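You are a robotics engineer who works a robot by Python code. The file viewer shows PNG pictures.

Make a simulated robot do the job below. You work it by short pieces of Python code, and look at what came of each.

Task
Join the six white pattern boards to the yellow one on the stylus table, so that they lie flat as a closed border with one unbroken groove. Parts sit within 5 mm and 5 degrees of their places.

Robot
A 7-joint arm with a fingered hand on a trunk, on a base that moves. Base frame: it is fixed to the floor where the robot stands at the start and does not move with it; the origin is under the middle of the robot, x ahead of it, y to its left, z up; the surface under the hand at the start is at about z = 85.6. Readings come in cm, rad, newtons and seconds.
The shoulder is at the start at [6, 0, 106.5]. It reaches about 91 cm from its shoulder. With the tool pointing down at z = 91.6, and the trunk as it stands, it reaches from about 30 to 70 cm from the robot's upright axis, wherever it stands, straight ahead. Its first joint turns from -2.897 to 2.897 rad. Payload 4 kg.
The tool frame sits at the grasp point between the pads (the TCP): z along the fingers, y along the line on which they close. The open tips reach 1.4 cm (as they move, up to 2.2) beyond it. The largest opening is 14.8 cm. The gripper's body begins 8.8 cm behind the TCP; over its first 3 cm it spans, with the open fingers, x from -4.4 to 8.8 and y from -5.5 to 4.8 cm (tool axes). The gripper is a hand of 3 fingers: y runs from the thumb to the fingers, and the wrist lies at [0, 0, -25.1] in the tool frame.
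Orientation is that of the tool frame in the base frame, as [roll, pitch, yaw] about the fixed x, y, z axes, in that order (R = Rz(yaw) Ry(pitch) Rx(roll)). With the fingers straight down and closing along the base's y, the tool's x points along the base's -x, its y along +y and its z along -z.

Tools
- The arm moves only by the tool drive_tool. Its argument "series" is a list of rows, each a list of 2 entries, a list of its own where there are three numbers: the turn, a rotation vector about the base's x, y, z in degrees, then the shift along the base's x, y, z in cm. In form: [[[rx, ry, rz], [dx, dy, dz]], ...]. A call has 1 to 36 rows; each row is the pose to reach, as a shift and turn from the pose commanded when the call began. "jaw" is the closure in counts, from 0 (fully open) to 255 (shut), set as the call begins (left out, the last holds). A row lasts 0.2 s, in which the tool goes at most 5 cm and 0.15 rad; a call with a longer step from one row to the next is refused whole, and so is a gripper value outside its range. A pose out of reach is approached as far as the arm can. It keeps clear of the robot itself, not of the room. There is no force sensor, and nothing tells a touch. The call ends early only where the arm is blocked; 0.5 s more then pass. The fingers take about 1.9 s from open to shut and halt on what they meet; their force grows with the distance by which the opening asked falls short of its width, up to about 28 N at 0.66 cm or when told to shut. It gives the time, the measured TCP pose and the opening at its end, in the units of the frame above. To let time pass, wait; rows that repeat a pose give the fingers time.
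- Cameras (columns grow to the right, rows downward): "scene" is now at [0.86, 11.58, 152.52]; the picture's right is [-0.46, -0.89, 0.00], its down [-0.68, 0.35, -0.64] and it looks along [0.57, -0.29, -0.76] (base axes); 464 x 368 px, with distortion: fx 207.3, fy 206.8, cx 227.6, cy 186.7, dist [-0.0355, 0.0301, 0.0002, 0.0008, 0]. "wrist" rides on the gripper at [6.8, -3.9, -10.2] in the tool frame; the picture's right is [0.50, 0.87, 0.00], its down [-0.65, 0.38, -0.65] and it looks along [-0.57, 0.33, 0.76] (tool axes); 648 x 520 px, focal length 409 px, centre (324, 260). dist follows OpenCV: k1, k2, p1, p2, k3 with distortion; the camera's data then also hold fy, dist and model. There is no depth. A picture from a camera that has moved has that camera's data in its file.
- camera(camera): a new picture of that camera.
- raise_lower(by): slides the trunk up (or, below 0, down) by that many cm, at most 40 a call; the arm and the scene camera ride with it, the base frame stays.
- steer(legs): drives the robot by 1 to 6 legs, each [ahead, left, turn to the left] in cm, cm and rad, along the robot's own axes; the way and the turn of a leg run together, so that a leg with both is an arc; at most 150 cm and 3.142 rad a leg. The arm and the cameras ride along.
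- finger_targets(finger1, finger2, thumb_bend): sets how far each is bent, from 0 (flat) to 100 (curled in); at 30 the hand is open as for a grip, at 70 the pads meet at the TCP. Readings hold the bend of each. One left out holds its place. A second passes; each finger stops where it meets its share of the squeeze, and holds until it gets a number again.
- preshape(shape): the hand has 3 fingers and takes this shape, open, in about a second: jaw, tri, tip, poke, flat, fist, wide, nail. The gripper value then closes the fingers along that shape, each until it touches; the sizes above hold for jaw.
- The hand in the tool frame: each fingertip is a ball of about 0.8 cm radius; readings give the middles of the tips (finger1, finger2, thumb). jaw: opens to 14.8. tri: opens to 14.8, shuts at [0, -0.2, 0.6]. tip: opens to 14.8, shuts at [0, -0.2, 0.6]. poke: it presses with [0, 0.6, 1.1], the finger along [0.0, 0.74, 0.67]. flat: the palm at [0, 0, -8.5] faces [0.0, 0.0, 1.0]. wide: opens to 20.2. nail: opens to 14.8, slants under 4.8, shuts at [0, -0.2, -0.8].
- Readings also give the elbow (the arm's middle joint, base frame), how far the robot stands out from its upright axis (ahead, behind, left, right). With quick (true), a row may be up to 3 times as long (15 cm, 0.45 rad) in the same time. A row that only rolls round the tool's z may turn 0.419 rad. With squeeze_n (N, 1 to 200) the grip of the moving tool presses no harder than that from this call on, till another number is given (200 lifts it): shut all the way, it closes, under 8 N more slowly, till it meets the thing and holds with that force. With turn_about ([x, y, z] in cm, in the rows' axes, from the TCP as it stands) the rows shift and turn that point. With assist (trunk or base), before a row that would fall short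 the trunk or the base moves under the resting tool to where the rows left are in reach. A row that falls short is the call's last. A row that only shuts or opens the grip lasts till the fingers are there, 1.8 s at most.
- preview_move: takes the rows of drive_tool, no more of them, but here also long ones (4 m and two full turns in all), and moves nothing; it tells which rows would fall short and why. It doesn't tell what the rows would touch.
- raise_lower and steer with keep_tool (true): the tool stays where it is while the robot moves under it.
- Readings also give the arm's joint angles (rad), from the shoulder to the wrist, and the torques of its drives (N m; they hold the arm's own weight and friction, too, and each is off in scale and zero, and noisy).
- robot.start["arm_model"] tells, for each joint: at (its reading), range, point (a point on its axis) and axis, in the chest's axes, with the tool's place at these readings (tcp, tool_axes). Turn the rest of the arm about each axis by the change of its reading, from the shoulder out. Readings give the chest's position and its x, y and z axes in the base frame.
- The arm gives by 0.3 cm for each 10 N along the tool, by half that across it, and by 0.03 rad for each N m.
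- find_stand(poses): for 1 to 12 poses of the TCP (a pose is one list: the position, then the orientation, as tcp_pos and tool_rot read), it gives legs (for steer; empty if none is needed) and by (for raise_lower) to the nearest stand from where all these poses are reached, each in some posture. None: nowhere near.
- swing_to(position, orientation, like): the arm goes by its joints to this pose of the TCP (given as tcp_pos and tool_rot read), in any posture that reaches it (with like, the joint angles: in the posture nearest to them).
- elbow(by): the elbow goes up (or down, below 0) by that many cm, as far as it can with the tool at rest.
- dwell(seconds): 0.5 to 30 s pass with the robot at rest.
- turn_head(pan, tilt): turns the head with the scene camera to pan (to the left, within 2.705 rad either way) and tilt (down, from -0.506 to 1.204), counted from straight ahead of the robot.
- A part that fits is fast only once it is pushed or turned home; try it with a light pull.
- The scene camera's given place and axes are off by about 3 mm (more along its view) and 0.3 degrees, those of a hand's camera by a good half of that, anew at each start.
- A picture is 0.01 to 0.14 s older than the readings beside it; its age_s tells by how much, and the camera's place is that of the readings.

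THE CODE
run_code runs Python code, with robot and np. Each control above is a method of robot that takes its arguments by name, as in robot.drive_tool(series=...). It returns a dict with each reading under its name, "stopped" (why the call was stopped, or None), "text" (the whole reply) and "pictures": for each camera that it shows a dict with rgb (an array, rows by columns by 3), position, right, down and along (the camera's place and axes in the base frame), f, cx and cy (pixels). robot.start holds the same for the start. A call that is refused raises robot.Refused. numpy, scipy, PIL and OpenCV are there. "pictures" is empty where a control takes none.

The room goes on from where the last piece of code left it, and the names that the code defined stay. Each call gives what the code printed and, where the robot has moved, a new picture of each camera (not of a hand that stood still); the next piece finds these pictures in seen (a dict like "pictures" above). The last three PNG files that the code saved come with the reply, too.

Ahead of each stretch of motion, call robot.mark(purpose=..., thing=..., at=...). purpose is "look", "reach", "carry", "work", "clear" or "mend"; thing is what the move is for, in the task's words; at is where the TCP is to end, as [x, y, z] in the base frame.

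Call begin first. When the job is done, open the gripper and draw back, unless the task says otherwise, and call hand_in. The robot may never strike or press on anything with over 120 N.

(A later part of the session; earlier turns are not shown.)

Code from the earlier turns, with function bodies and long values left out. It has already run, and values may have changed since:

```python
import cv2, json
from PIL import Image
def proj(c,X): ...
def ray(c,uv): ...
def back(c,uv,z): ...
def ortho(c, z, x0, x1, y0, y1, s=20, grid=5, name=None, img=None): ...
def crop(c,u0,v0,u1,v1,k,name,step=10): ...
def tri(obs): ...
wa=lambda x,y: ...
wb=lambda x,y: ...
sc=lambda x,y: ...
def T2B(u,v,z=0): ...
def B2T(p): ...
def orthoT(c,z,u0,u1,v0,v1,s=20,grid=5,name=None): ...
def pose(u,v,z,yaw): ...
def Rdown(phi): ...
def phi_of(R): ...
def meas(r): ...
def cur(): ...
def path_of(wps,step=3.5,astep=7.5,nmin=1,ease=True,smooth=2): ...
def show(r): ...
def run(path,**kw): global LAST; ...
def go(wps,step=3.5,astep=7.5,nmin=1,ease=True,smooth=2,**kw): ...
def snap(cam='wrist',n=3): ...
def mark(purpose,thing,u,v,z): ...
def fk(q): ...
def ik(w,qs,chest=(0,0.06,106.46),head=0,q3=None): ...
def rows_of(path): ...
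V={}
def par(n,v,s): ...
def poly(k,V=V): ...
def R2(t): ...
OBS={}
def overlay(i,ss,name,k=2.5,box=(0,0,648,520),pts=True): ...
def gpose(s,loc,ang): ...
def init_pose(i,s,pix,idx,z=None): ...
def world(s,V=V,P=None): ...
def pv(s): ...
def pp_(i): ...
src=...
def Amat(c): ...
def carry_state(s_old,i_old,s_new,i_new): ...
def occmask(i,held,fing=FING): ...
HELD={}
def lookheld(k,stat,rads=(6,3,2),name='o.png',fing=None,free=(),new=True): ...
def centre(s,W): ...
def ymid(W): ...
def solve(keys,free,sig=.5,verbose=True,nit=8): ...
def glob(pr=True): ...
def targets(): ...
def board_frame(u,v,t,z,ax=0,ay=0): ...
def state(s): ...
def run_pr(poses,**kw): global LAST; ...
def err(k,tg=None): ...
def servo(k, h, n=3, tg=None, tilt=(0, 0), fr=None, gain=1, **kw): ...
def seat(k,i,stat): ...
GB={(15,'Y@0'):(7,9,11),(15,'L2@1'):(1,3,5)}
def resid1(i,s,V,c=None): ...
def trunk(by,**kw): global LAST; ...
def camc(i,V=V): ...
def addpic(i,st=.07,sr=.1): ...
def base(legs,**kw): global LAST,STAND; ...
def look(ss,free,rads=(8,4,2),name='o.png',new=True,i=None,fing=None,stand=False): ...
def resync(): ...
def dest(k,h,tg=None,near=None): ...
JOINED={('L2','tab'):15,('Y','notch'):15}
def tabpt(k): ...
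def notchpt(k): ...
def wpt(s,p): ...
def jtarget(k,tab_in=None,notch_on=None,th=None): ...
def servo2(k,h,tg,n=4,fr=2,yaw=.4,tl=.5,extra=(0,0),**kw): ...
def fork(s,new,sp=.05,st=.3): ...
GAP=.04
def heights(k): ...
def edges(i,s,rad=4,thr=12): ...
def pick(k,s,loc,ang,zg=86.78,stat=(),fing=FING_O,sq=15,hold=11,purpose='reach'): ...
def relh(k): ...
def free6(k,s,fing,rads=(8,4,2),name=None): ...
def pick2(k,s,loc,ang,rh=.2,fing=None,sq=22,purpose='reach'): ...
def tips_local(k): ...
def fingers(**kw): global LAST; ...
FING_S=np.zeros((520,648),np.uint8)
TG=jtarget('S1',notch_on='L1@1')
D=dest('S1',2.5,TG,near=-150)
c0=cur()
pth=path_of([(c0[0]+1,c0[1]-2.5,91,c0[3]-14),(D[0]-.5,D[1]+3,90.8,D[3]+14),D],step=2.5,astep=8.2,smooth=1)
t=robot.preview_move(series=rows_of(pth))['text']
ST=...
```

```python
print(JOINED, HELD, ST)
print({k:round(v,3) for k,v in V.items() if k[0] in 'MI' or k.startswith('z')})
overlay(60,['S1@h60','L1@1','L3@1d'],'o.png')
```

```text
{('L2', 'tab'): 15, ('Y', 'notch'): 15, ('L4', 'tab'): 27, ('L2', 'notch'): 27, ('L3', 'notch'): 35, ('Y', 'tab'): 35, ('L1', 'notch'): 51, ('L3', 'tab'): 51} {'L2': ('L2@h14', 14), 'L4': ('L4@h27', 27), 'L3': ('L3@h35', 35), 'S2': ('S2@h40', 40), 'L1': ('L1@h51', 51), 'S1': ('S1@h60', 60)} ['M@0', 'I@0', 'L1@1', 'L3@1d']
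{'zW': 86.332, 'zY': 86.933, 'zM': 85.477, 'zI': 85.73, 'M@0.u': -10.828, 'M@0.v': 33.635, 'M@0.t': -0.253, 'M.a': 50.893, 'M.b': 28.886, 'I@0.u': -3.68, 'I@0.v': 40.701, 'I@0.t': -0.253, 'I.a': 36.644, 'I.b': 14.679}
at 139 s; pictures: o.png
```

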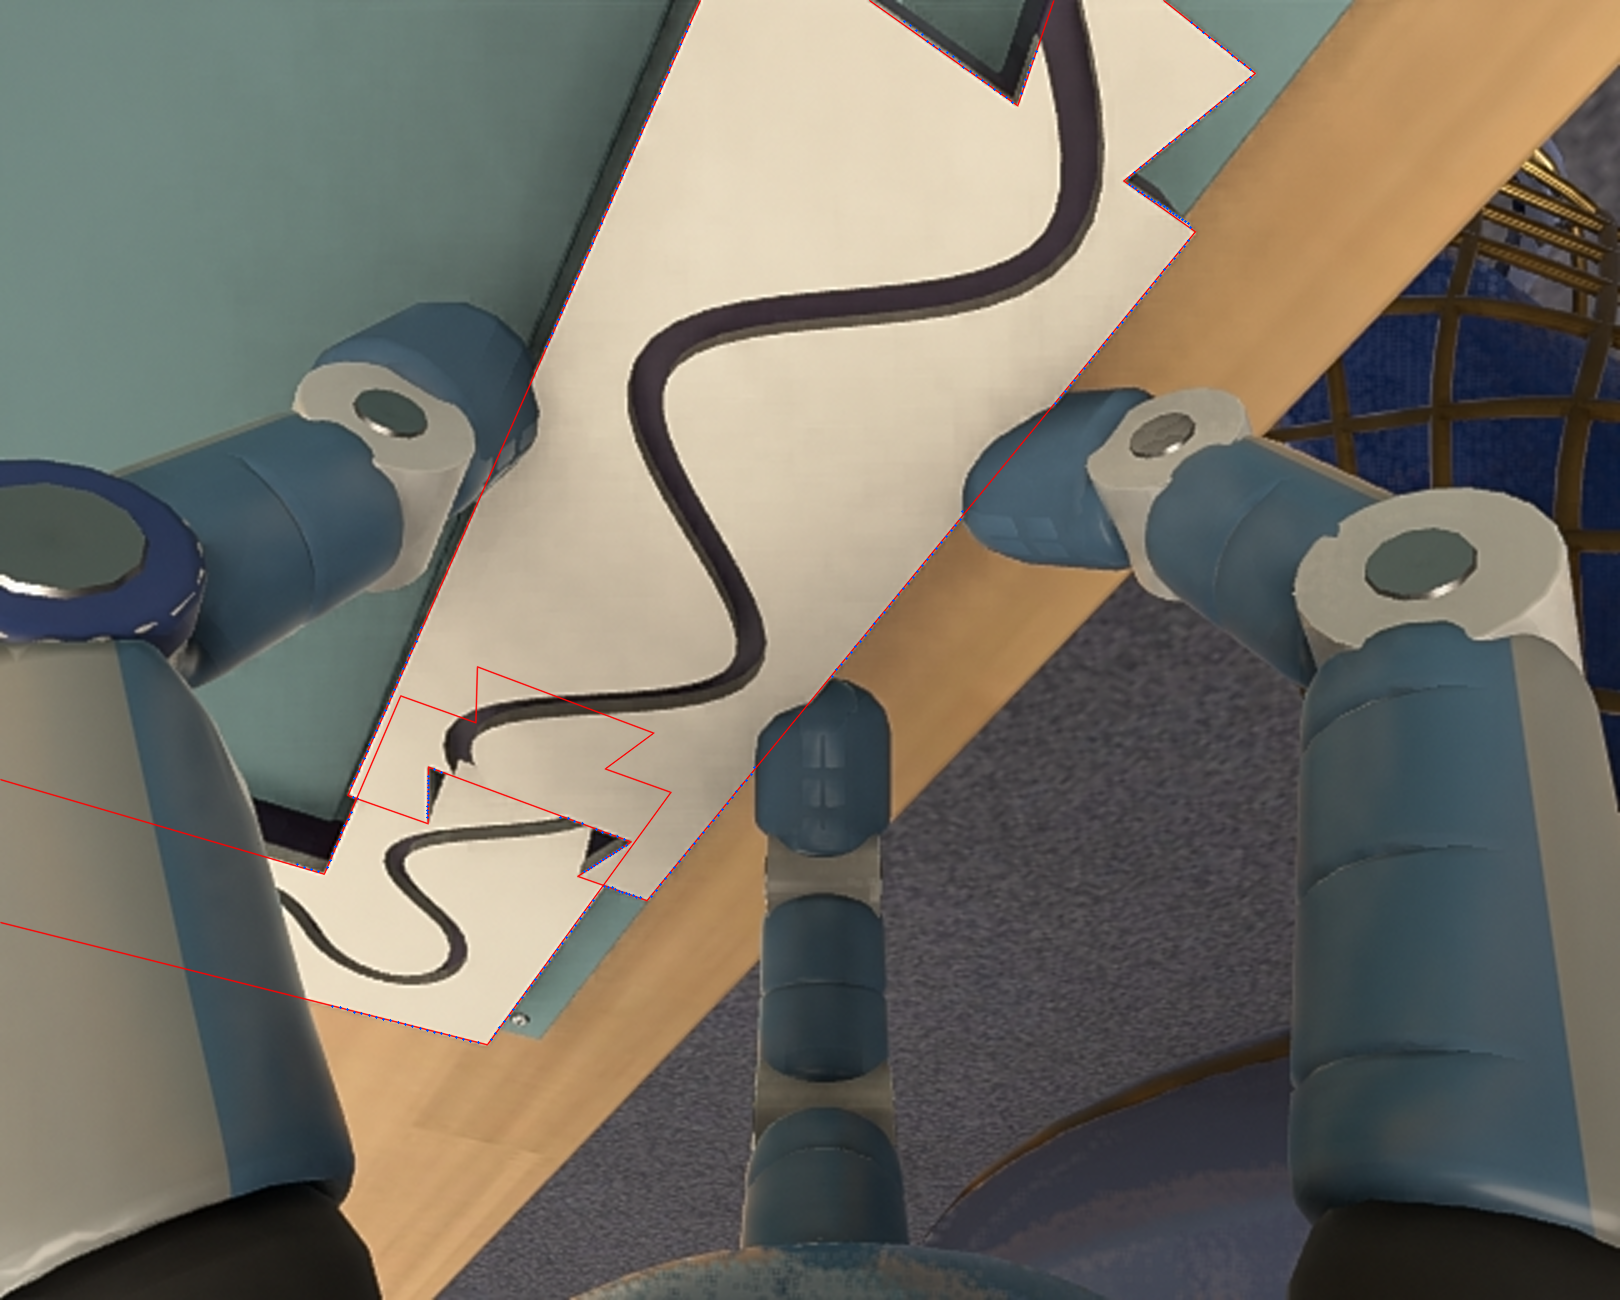

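```python
def segs(c,X):
    Y=np.roll(X,-1,0); za=(X-c['position'])@c['along']; zb=(Y-c['position'])@c['along']; A=X.copy(); B=Y.copy(); bad=(za<5)&(zb<5)
    for e in np.where(((za<5)|(zb<5))&~bad)[0]:
        p=X[e]+(Y[e]-X[e])*(5-za[e])/(zb[e]-za[e])
        if za[e]<5: A[e]=p
        else: B[e]=p
    UA=proj(c,A);UB=proj(c,B); UA[bad,0]=-1e4
    return UA,UB,(A+B)/2
s2=src.replace('def edges','def _edges').replace('U=proj(c,X);','UA,UB,MM=segs(c,X);').replace('A,B=U[e],U[(e+1)%n]','A,B=UA[e],UB[e]').replace('m=(X[e]+X[(e+1)%n])/2','m=MM[e]').replace('min(L-2.4,3000)','min(L-2.4,9000)')
exec(s2)
def resid1(i,s,V,c=None):
    o=OBS[(i,s)]; c=c or camc(i,V); X=world(s,V); e=o[:,0].astype(int)
    if s[0] in 'MI': UA,UB,_=segs(c,X); A=UA[e];B=UB[e]
    else: U=proj(c,X); A=U[e];B=U[(e+1)%len(U)]
    t=B-A; t/=np.linalg.norm(t,axis=1)[:,None]; n=np.stack([t[:,1],-t[:,0]],1); n*=np.sign((n*o[:,3:]).sum(1))[:,None]
    return ((o[:,1:3]-A)*n).sum(1)-V['bias']-V['gb']*np.isin(e,GB.get((i,s),()))
def overlay(i,ss,name,k=2.5,box=(0,0,648,520),pts=True):
    c=camc(i); u0,v0,u1,v1=box; im=cv2.resize(c['rgb'][v0:v1,u0:u1],None,fx=k,fy=k,interpolation=cv2.INTER_CUBIC)
    f=lambda U:((U-[u0,v0]+.5)*k-.5)
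    for s in ss:
        UA,UB,_=segs(c,world(s))
        for A,B in zip(UA,UB):
            if A[0]>-9e3: cv2.polylines(im,[(f(np.array([A,B]))*16).astype(np.int32)],False,(255,0,0),1,cv2.LINE_AA,4)
        if pts:
            for o in OBS.get((i,s),[]): cv2.circle(im,tuple(f(o[1:3]).round().astype(int).tolist()),1,(0,80,255),-1)
    Image.fromarray(im).save(name)
OBS.pop((60,'I@0'),None); ST=['M@0','L1@1']; OBS.pop((60,'L3@1d'),None)
lookheld('S1',ST,rads=(6,3,2),new=False); err('S1',TG); print(heights('S1'), tips_local('S1'))
```

```text
60:S1@h60:270/0.09 60:M@0:57/0.15 60:L1@1:58/0.13
S1@h60.u=1.94(0.04) S1@h60.v=35.47(0.01) S1@h60.t=-1.02(0.05) S1@h60.z=89.35(0.03) S1@h60.ax=0.46(0.09) S1@h60.ay=-1.74(0.21) p60t0=0.05(0.04) p60t1=0.01(0.04) p60t2=0.10(0.04) p60r0=0.03(0.08) p60r1=0.09(0.11) p60r2=0.01(0.04)
  tab: off [-0.099 -0.019] above seat 2.55
  notch: off [-0.084  0.16 ] above seat 2.41
  mid: off [-0.079  0.127] above seat 2.42
  angle off -0.77 tilt [ 0.46 -1.74]
(np.float64(2.3292149449905963), np.float64(2.5925493991755673)) [[ 9.64 -0.5  -0.32]
 [ 4.95 -0.57 -0.24]
 [ 7.35  5.68 -0.32]]
at 139 s; pictures: o.png
```

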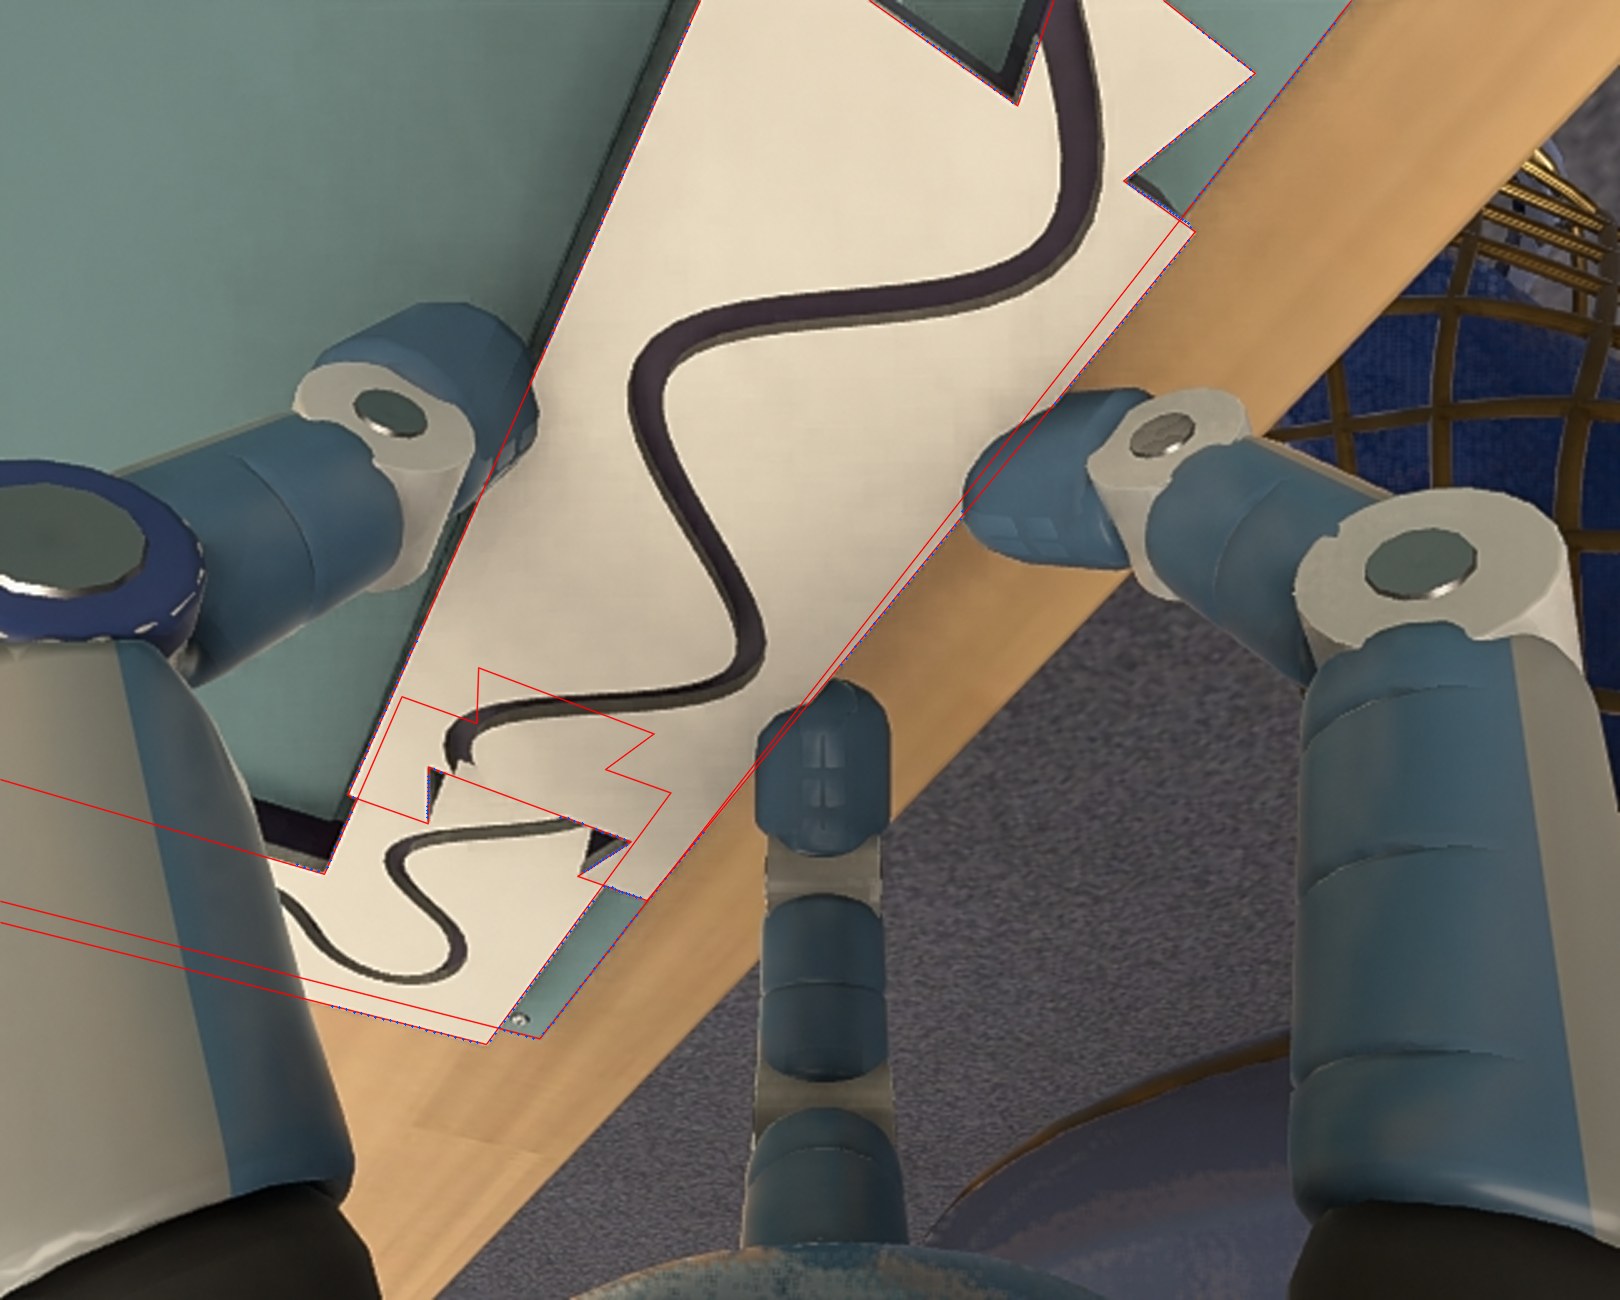

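```python
servo2('S1',1.78,TG,n=3,fr=2,yaw=1,tl=.7)
lookheld('S1',ST,rads=(8,4,2)); err('S1',TG); print(heights('S1'), tips_local('S1'))
```

```text
stopped None | t 139.7 | meas [   9.62   36.26   89.07 -149.81] cmd [   9.66   36.23   88.97 -149.77] | rot [-3.125, 0.001, -1.941] | open 6.18 [60.0, 59.0, 49.0] 
 tips [[2.2, 1.47, 0.49], [-2.49, 1.49, 0.42], [-0.01, -4.73, 0.64]] 
 q [0.105, 0.522, -0.665, 2.492, 1.016, 0.377, 1.833] tau [0.02, -12.4, -1.43, -2.86, 0.02, 0.0, -0.02] 
 elbow [27.55, -8.15, 143.28] chest [2.85, -3.54, 115.55] base [2.88, -3.56, -0.0] trunk [-59.1, -0.1] out [35.1, 31.3, 30.8, 30.5]
pic 61 wrist
61:S1@h61:252/0.10 61:M@0:110/0.12 61:L1@1:60/0.22
S1@h61.u=2.06(0.04) S1@h61.v=35.44(0.01) S1@h61.t=-0.47(0.05) S1@h61.z=88.69(0.02) S1@h61.ax=0.18(0.10) S1@h61.ay=-0.58(0.22) p61t0=0.10(0.04) p61t1=-0.18(0.05) p61t2=0.03(0.04) p61r0=-0.05(0.09) p61r1=0.20(0.11) p61r2=0.02(0.05)
  tab: off [0.005 0.078] above seat 1.81
  notch: off [0.009 0.129] above seat 1.76
  mid: off [0.01 0.12] above seat 1.76
  angle off -0.22 tilt [ 0.18 -0.58]
(np.float64(1.7289517317552878), np.float64(1.8237095631999978)) [[ 9.77 -0.55 -0.2 ]
 [ 5.08 -0.62 -0.11]
 [ 7.49  5.63 -0.17]]
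at 140 s; pictures: scene, wrist, o.png
```

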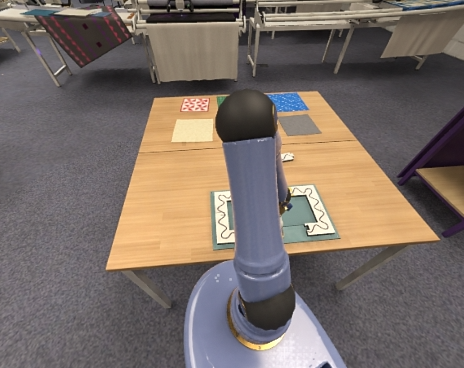

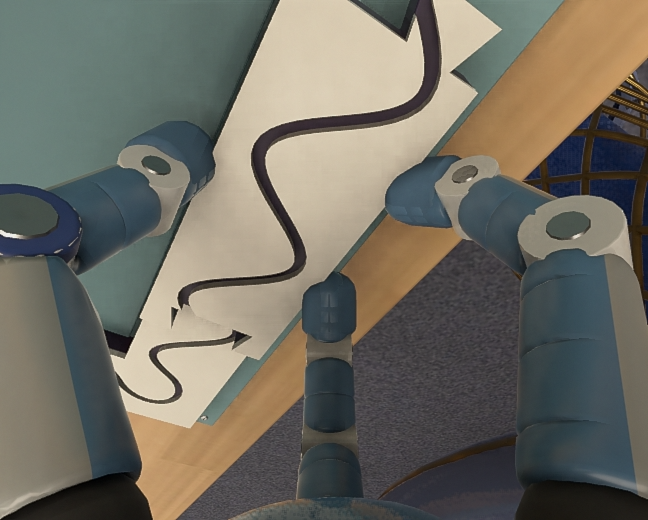

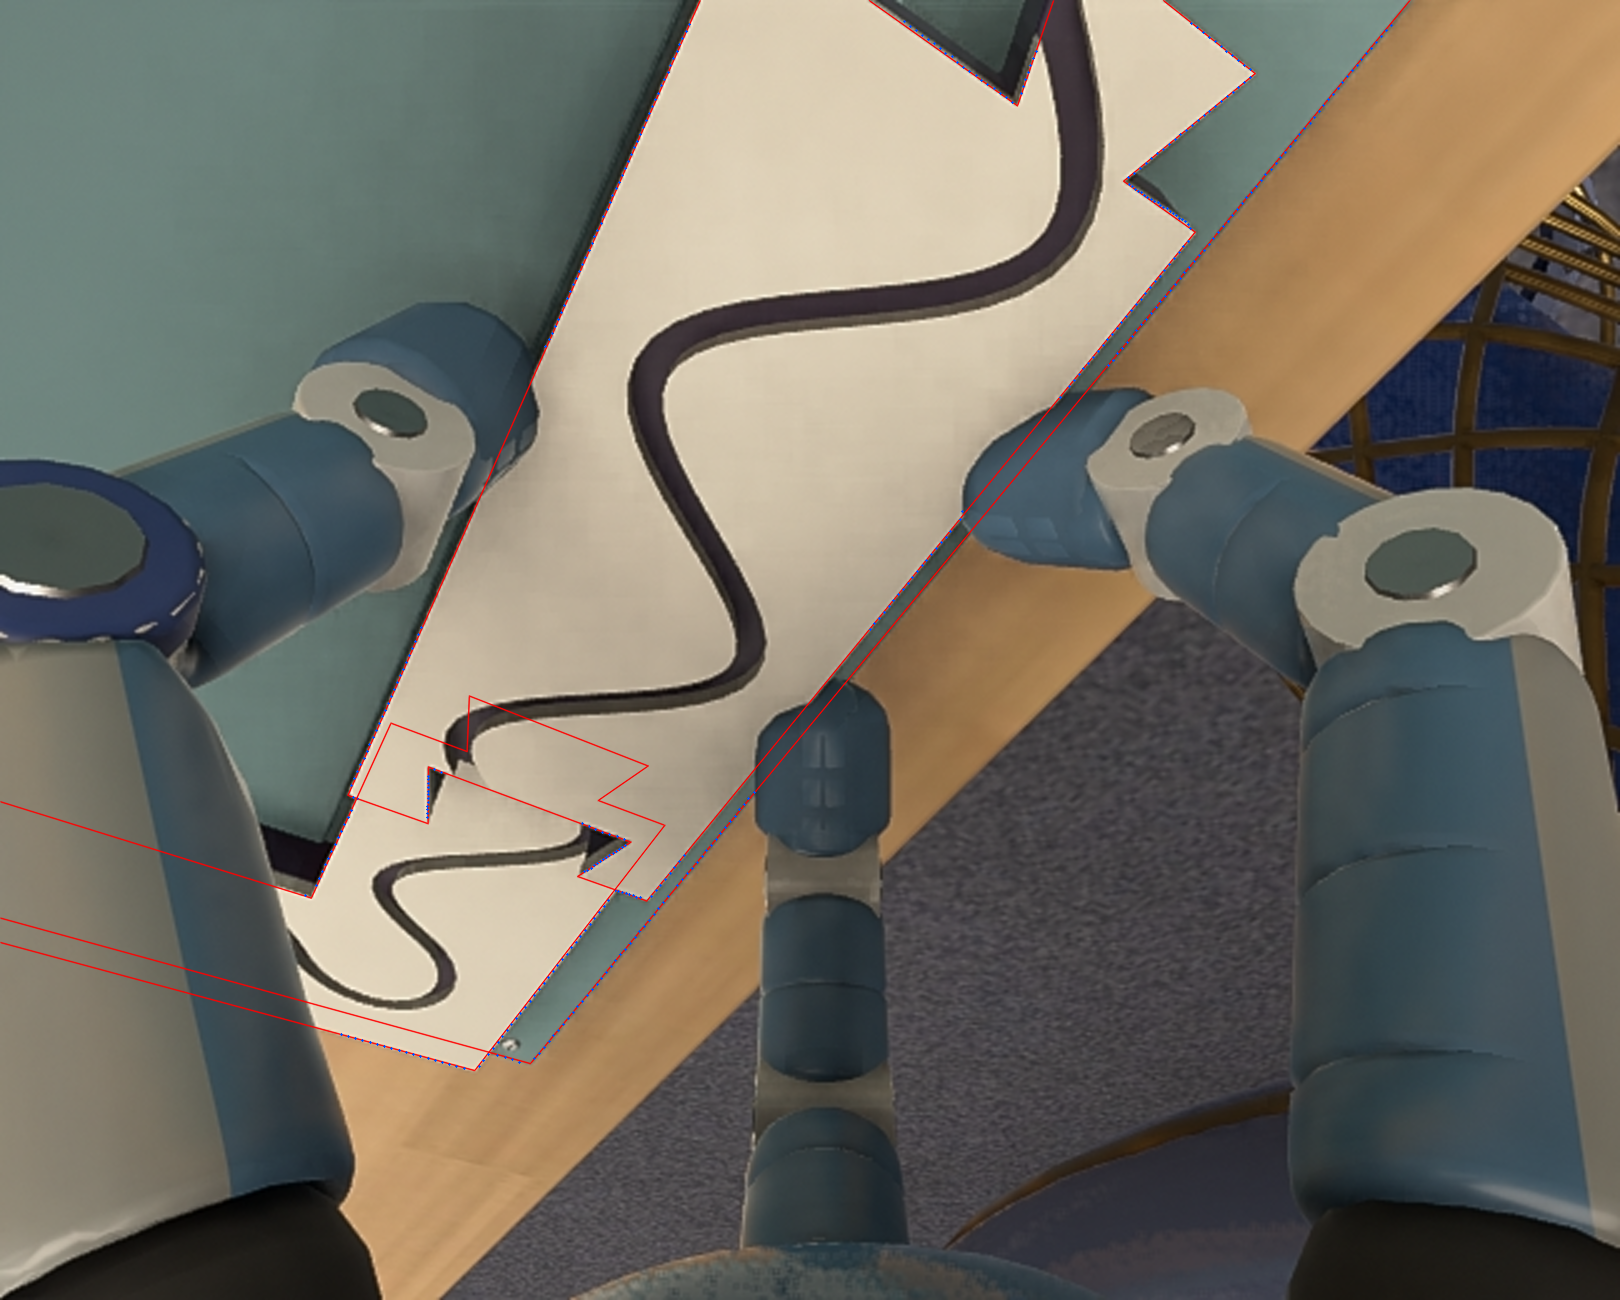

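```python
print([round(V['L1@1.'+n],3) for n in 'uvt'])
for i in (60,61):
    o=OBS[(i,'L1@1')]; r=resid1(i,'L1@1',V); print(i,[(int(e),int((o[:,0]==e).sum()),round(float(np.median(r[o[:,0]==e])),2)) for e in np.unique(o[:,0])])
    o=OBS[(i,'M@0')]; r=resid1(i,'M@0',V); print(i,'M',[(int(e),int((o[:,0]==e).sum()),round(float(np.median(r[o[:,0]==e])),2)) for e in np.unique(o[:,0])])
sd=glob(False)
print([round(V['L1@1.'+n],3) for n in 'uvt'],[round(sd['L1@1.'+n],3) for n in 'uvt'])
TG=jtarget('S1',notch_on='L1@1'); print(TG,targets()['S1'])
err('S1',TG)
for i in (60,61):
    o=OBS[(i,'L1@1')]; r=resid1(i,'L1@1',V); print(i,[(int(e),int((o[:,0]==e).sum()),round(float(np.median(r[o[:,0]==e])),2)) for e in np.unique(o[:,0])])
print([round(V[f'p61t{j}'],3) for j in range(3)],[round(V[f'p60t{j}'],3) for j in range(3)])
overlay(61,['S1@h61','L1@1','M@0'],'o.png',k=7,box=(90,270,290,440))
```

```text
[-9.031, 35.407, -0.537]
60 [(0, 24, 0.27), (6, 9, -0.0), (7, 4, 0.15), (13, 21, 0.02)]
60 M [(0, 52, -0.11), (3, 5, 0.19)]
61 [(0, 29, 0.36), (6, 12, -0.01), (7, 1, 0.28), (13, 18, -0.01)]
61 M [(0, 106, -0.1), (3, 4, 0.22)]
[-9.033, 35.397, -0.552] [np.float64(0.022), np.float64(0.023), np.float64(0.044)]
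(np.float64(2.060121710712382), np.float64(35.29083134574105), -0.24519502614691097) (np.float64(2.167418043419252), np.float64(35.438030896855615), -0.24519502614691097)
  tab: off [-0.     0.082] above seat 1.8
  notch: off [0.004 0.132] above seat 1.75
  mid: off [0.005 0.123] above seat 1.75
  angle off -0.22 tilt [ 0.18 -0.54]
60 [(0, 24, 0.21), (6, 9, 0.02), (7, 4, 0.12), (13, 21, 0.0)]
61 [(0, 29, 0.27), (6, 12, 0.0), (7, 1, 0.21), (13, 18, -0.01)]
[0.075, -0.132, 0.016] [0.018, 0.047, 0.095]
at 140 s; pictures: o.png
```

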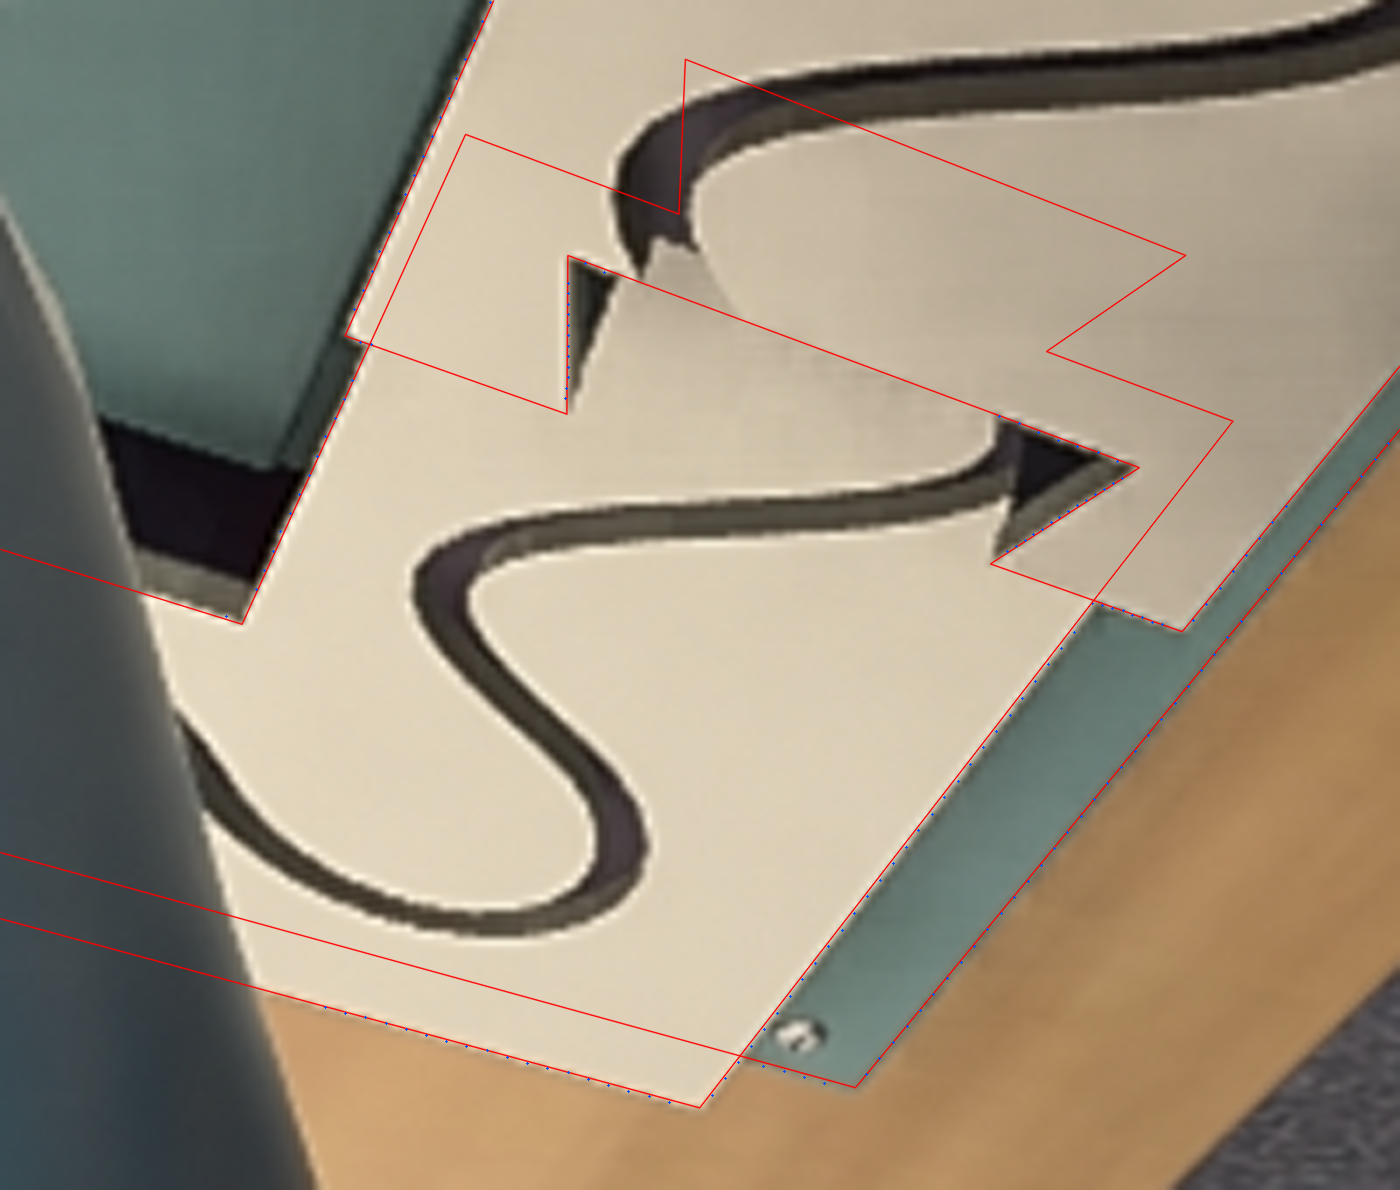

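```python
servo2('S1',1.55,TG,n=2,fr=1,yaw=.7,tl=0)
lookheld('S1',ST,rads=(6,3,2),name=None); err('S1',TG); print(heights('S1'), tips_local('S1'))
i=HELD['S1'][1]; overlay(i,[HELD['S1'][0],'L1@1','M@0'],'o.png',k=7,box=(90,270,290,440))
```

```text
stopped None | t 140.5 | meas [   9.46   36.21   88.81 -149.64] cmd [   9.66   36.12   88.77 -149.61] | rot [-3.125, -0.001, -1.938] | open 6.18 [60.0, 59.0, 49.0] 
 tips [[2.2, 1.47, 0.49], [-2.49, 1.49, 0.42], [-0.01, -4.73, 0.64]] 
 q [0.117, 0.524, -0.653, 2.496, 1.03, 0.37, 1.817] tau [0.13, -11.93, -1.3, -2.91, 0.07, 0.01, 0.0] 
 elbow [27.88, -8.45, 143.25] chest [2.82, -3.55, 115.55] base [2.88, -3.56, -0.0] trunk [-59.1, -0.1] out [35.0, 31.3, 30.8, 30.5]
pic 62 wrist
62:S1@h62:269/0.07 62:M@0:96/0.14 62:L1@1:60/0.15
S1@h62.u=2.08(0.05) S1@h62.v=35.29(0.01) S1@h62.t=-0.41(0.05) S1@h62.z=88.52(0.02) S1@h62.ax=0.23(0.11) S1@h62.ay=-0.45(0.23) p62t0=-0.05(0.05) p62t1=-0.06(0.05) p62t2=-0.03(0.04) p62r0=-0.03(0.10) p62r1=0.23(0.11) p62r2=0.04(0.05)
  tab: off [ 0.027 -0.04 ] above seat 1.64
  notch: off [ 0.03  -0.002] above seat 1.58
  mid: off [ 0.031 -0.009] above seat 1.59
  angle off -0.17 tilt [ 0.23 -0.45]
(np.float64(1.5569625647496963), np.float64(1.6501294828118205)) [[ 9.59 -0.46 -0.28]
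 [ 4.9  -0.54 -0.2 ]
 [ 7.3   5.71 -0.27]]
at 141 s; pictures: scene, wrist, o.png
```

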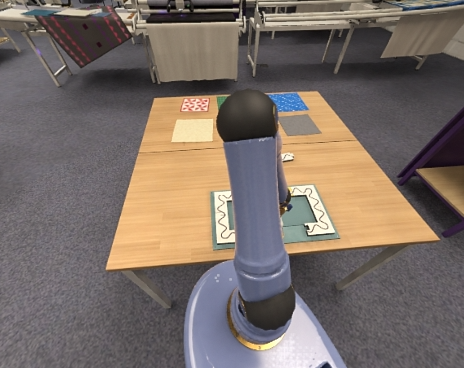

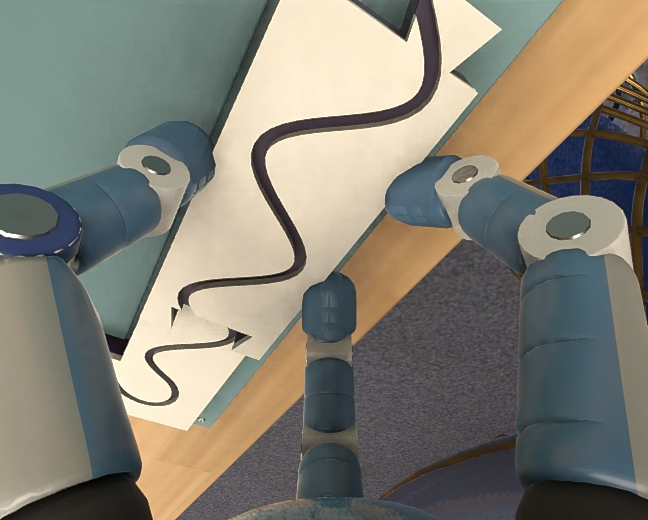

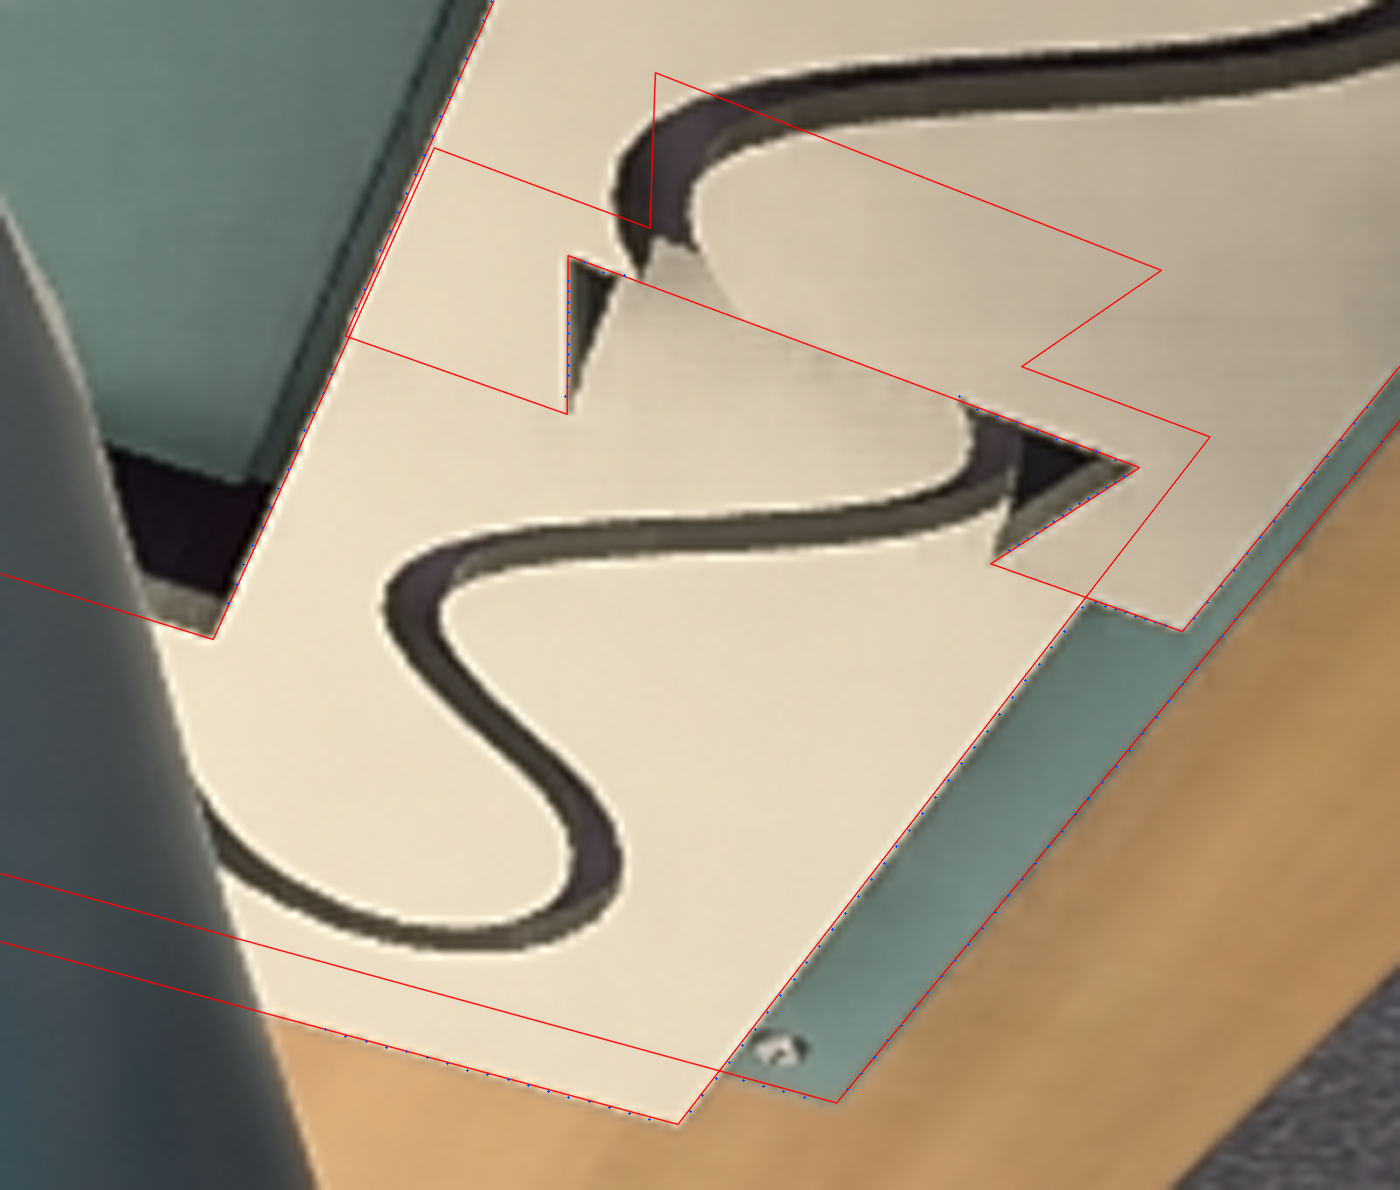

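```python
servo2('S1',.85,TG,n=4,fr=1,yaw=0,tl=0,extra=(.025,0))
lookheld('S1',ST,rads=(6,3,2),name=None); err('S1',TG); print(heights('S1'), tips_local('S1'))
i=HELD['S1'][1]; overlay(i,[HELD['S1'][0],'L1@1','M@0'],'o.png',k=7,box=(90,270,290,440))
```

```text
stopped None | t 141.8 | meas [   9.55   36.07   88.11 -149.81] cmd [   9.65   36.12   88.04 -149.61] | rot [-3.124, 0.0, -1.941] | open 6.2 [60.0, 59.0, 49.0] 
 tips [[2.2, 1.47, 0.49], [-2.49, 1.49, 0.42], [-0.01, -4.73, 0.64]] 
 q [0.154, 0.541, -0.609, 2.494, 1.077, 0.349, 1.775] tau [0.3, -12.15, -1.23, -2.84, 0.07, 0.0, -0.05] 
 elbow [28.37, -8.79, 142.94] chest [2.82, -3.55, 115.55] base [2.88, -3.56, -0.0] trunk [-59.1, -0.1] out [35.0, 31.3, 30.8, 30.5]
pic 63 wrist
63:S1@h63:272/0.07 63:M@0:111/0.09 63:L1@1:63/0.13
S1@h63.u=2.10(0.05) S1@h63.v=35.32(0.01) S1@h63.t=-0.48(0.05) S1@h63.z=87.80(0.02) S1@h63.ax=-0.08(0.11) S1@h63.ay=-0.44(0.22) p63t0=-0.04(0.04) p63t1=-0.01(0.05) p63t2=0.08(0.04) p63r0=0.04(0.10) p63r1=0.22(0.11) p63r2=-0.05(0.05)
  tab: off [ 0.046 -0.032] above seat 0.86
  notch: off [0.05  0.022] above seat 0.87
  mid: off [0.052 0.012] above seat 0.86
  angle off -0.23 tilt [-0.08 -0.44]
(np.float64(0.8309850326296697), np.float64(0.8898165918113534)) [[ 9.66 -0.62 -0.23]
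 [ 4.97 -0.69 -0.16]
 [ 7.38  5.56 -0.22]]
at 142 s; pictures: scene, wrist, o.png
```

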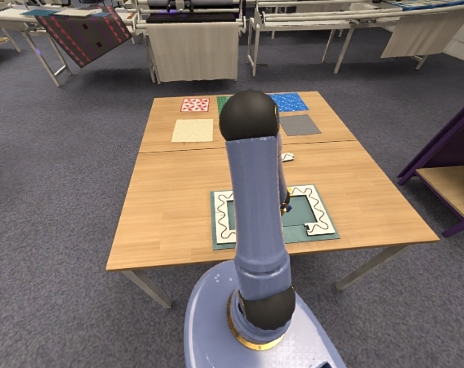

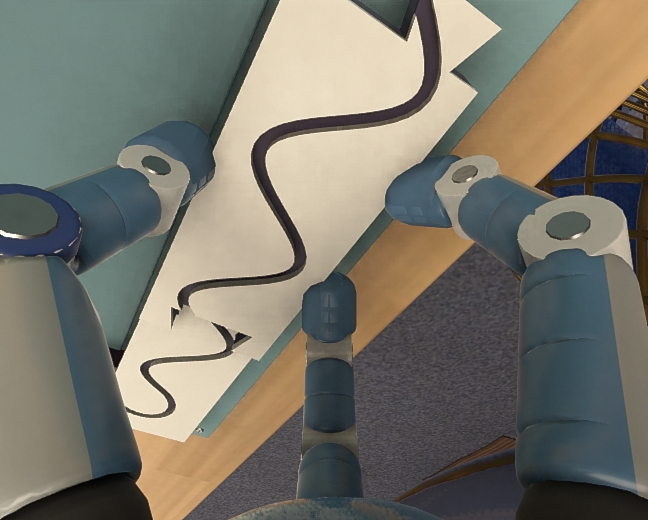

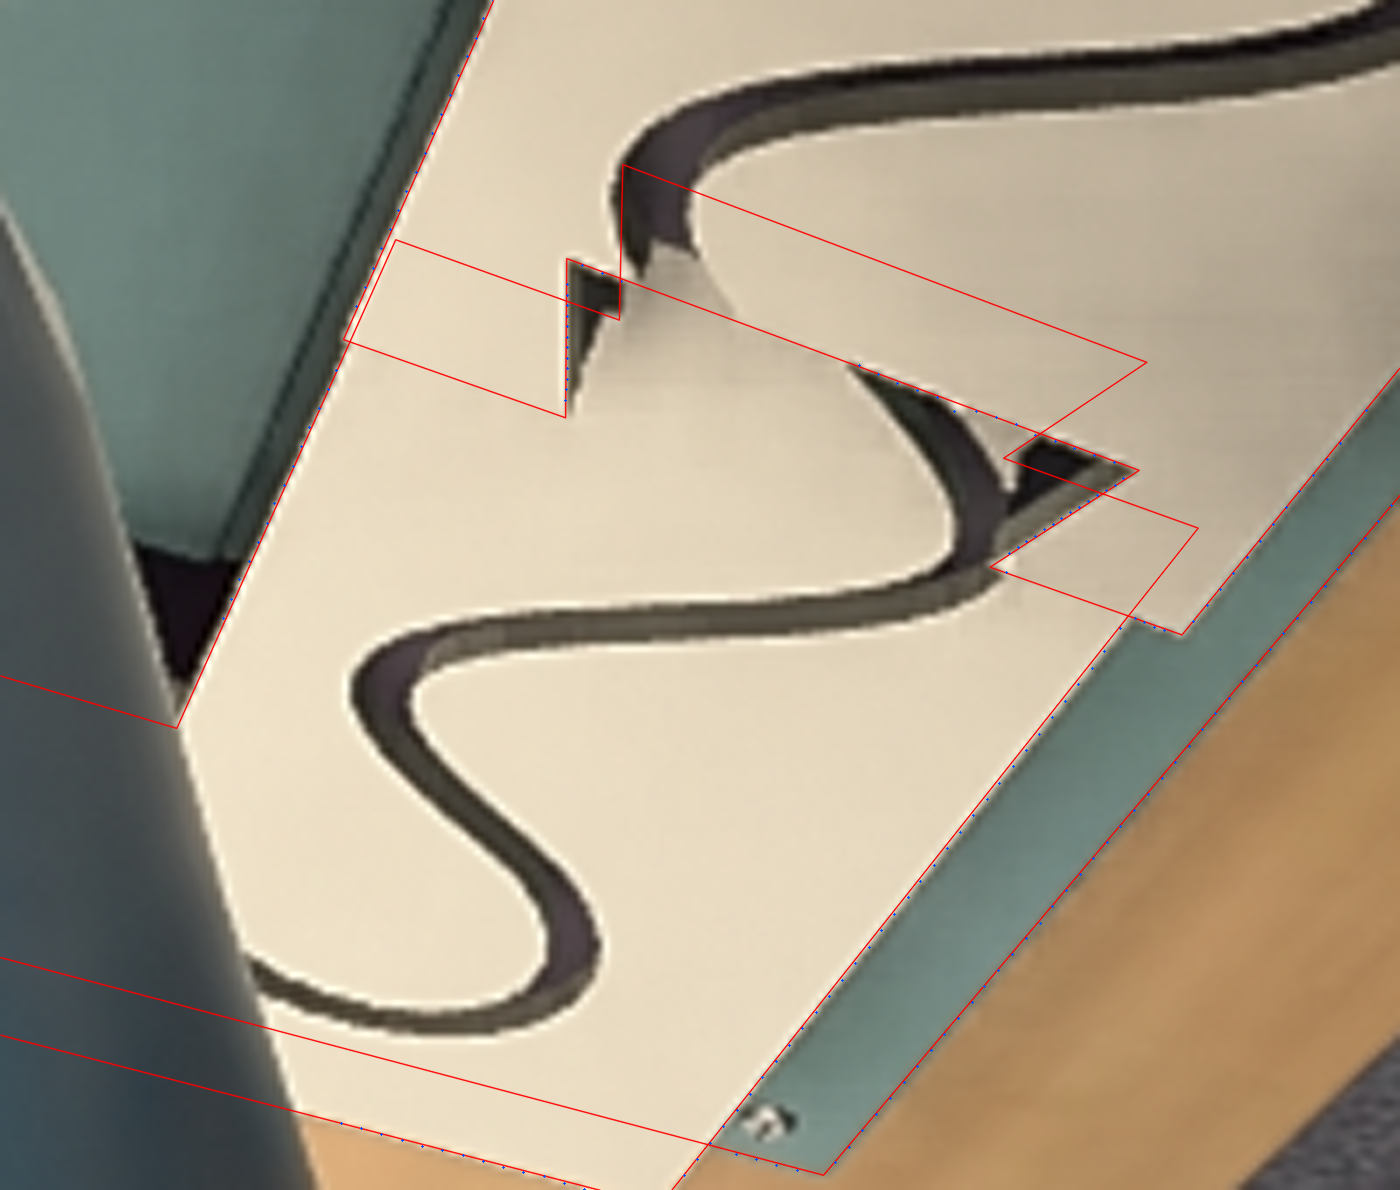

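```python
T=targets(); print({k:np.round(v,3) for k,v in T.items()})
for s in ['Y@0','L2@1c','L4@1','L3@1d','L1@1']: print(s,[round(V[s+'.'+n],3) for n in 'uvt'])
t2=jtarget('S2',tab_in='L4@1'); print('S2 from L4',np.round(t2,3))
n2=R2(t2[2])@notchpt('S2')+t2[:2]; print('S2 notch',n2)
t1=T['S1']; print('S1 nominal tab+GAP',R2(t1[2])@(tabpt('S1')+[GAP,0])+t1[:2], 'now',wpt(HELD['S1'][0],tabpt('S1')+[GAP,0]))
t1n=R2(t1[2])@notchpt('S1')+t1[:2]; print('S1 nominal notch',t1n,'L1 tab',wpt('L1@1',tabpt('L1')+[GAP,0]))
print({n:round(V[n],3) for n in V if n.startswith('S1.') or n.startswith('S2.') or n in('w','d','nd','fl') or n.startswith('L4.') or n.startswith('L1.')})
print('I near edge v at S1 tab',wpt('I@0',np.array([19,0])),'S1 inner edge nominal',R2(t1[2])@np.array([13.2,V['w']])+t1[:2])
```

```text
{'L2': array([ 38.289,  60.447, 179.755]), 'L3': array([ -8.813,  60.648, 269.755]), 'L1': array([-8.921, 35.485, -0.245]), 'L4': array([38.181, 35.284, 89.755]), 'S1': array([ 2.167, 35.438, -0.245]), 'S2': array([15.432, 35.381, -0.245])}
Y@0 [27.203, 60.494, 179.756]
L2@1c [38.247, 60.496, 179.921]
L4@1 [38.122, 35.333, 89.513]
L3@1d [-8.788, 60.631, -90.525]
L1@1 [-9.033, 35.397, -0.552]
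S2 from L4 [15.426 35.483 -0.245]
S2 notch [15.43319781 37.08145505]
S1 nominal tab+GAP [15.43882825 36.97443327] now [15.37742124 36.79752133]
S1 nominal notch [ 2.17851212 38.03041519] L1 tab [ 2.07121578 37.88321564]
{'w': 5.186, 'd': 1.317, 'nd': 1.327, 'fl': 0.79, 'L1.a': 11.039, 'L1.b': 13.755, 'L1.tc': 2.593, 'L1.te': 3.278, 'L1.nc': 2.89, 'L1.ne': 2.112, 'S1.a': 13.225, 'S1.b': 0.0, 'S1.tc': 1.593, 'S1.te': 2.093, 'S1.nc': 2.592, 'S1.ne': 3.419, 'S2.a': 11.621, 'S2.b': 0.0, 'S2.tc': 3.188, 'S2.te': 2.577, 'S2.nc': 1.598, 'S2.ne': 2.201, 'L4.a': 11.341, 'L4.b': 11.048, 'L4.tc': 2.193, 'L4.te': 1.781, 'L4.nc': 3.194, 'L4.ne': 2.723}
I near edge v at S1 tab [15.32016359 40.61573577] S1 inner edge nominal [15.38948933 40.5672488 ]
at 142 s; pictures: none, as the robot has not moved
```

```python
TN=(T['S1'][0]+.01,T['S1'][1]-.025,T['S1'][2])
servo2('S1',.14,TN,n=5,fr=3,yaw=1,tl=.3)
fork('L1@1','L1@1b',.1,.3); ST=['M@0','L1@1b']
lookheld('S1',ST,rads=(6,3,2),name=None,free=['L1@1b']); err('S1',TN); print(heights('S1'), tips_local('S1'))
i=HELD['S1'][1]; overlay(i,[HELD['S1'][0],'L1@1b','M@0'],'o.png',k=7,box=(90,290,290,460))
```

```text
stopped None | t 143.2 | meas [   9.55   36.33   87.27 -149.3 ] cmd [   9.73   36.25   87.31 -149.38] | rot [-3.123, 0.0, -1.932] | open 6.2 [60.0, 59.0, 49.0] 
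 tips [[2.2, 1.47, 0.49], [-2.49, 1.49, 0.42], [-0.01, -4.73, 0.64]] 
 q [0.192, 0.564, -0.565, 2.487, 1.122, 0.33, 1.724] tau [0.16, -12.5, -1.1, -2.75, 0.08, -0.02, -0.03] 
 elbow [28.25, -9.62, 142.47] chest [2.82, -3.54, 115.55] base [2.88, -3.56, -0.0] trunk [-59.1, -0.1] out [35.1, 31.3, 30.8, 30.5]
pic 64 wrist
64:S1@h64:256/0.08 64:M@0:130/0.06 64:L1@1b:65/0.04
S1@h64.u=2.07(0.06) S1@h64.v=35.36(0.01) S1@h64.t=0.06(0.06) S1@h64.z=87.01(0.02) S1@h64.ax=-0.10(0.11) S1@h64.ay=-0.45(0.27) p64t0=0.00(0.05) p64t1=0.04(0.06) p64t2=-0.04(0.03) p64r0=-0.01(0.10) p64r1=-0.01(0.13) p64r2=-0.04(0.05) L1@1b.u=-9.01(0.04) L1@1b.v=35.43(0.01) L1@1b.t=-0.50(0.08)
  tab: off [-0.115  0.022] above seat 0.06
  notch: off [-0.12  -0.048] above seat 0.07
  mid: off [-0.122 -0.035] above seat 0.07
  angle off 0.3 tilt [-0.1  -0.45]
(np.float64(0.030287515492361194), np.float64(0.09554493043569323)) [[ 9.7  -0.47 -0.27]
 [ 5.01 -0.55 -0.21]
 [ 7.42  5.7  -0.26]]
at 143 s; pictures: scene, wrist, o.png
```

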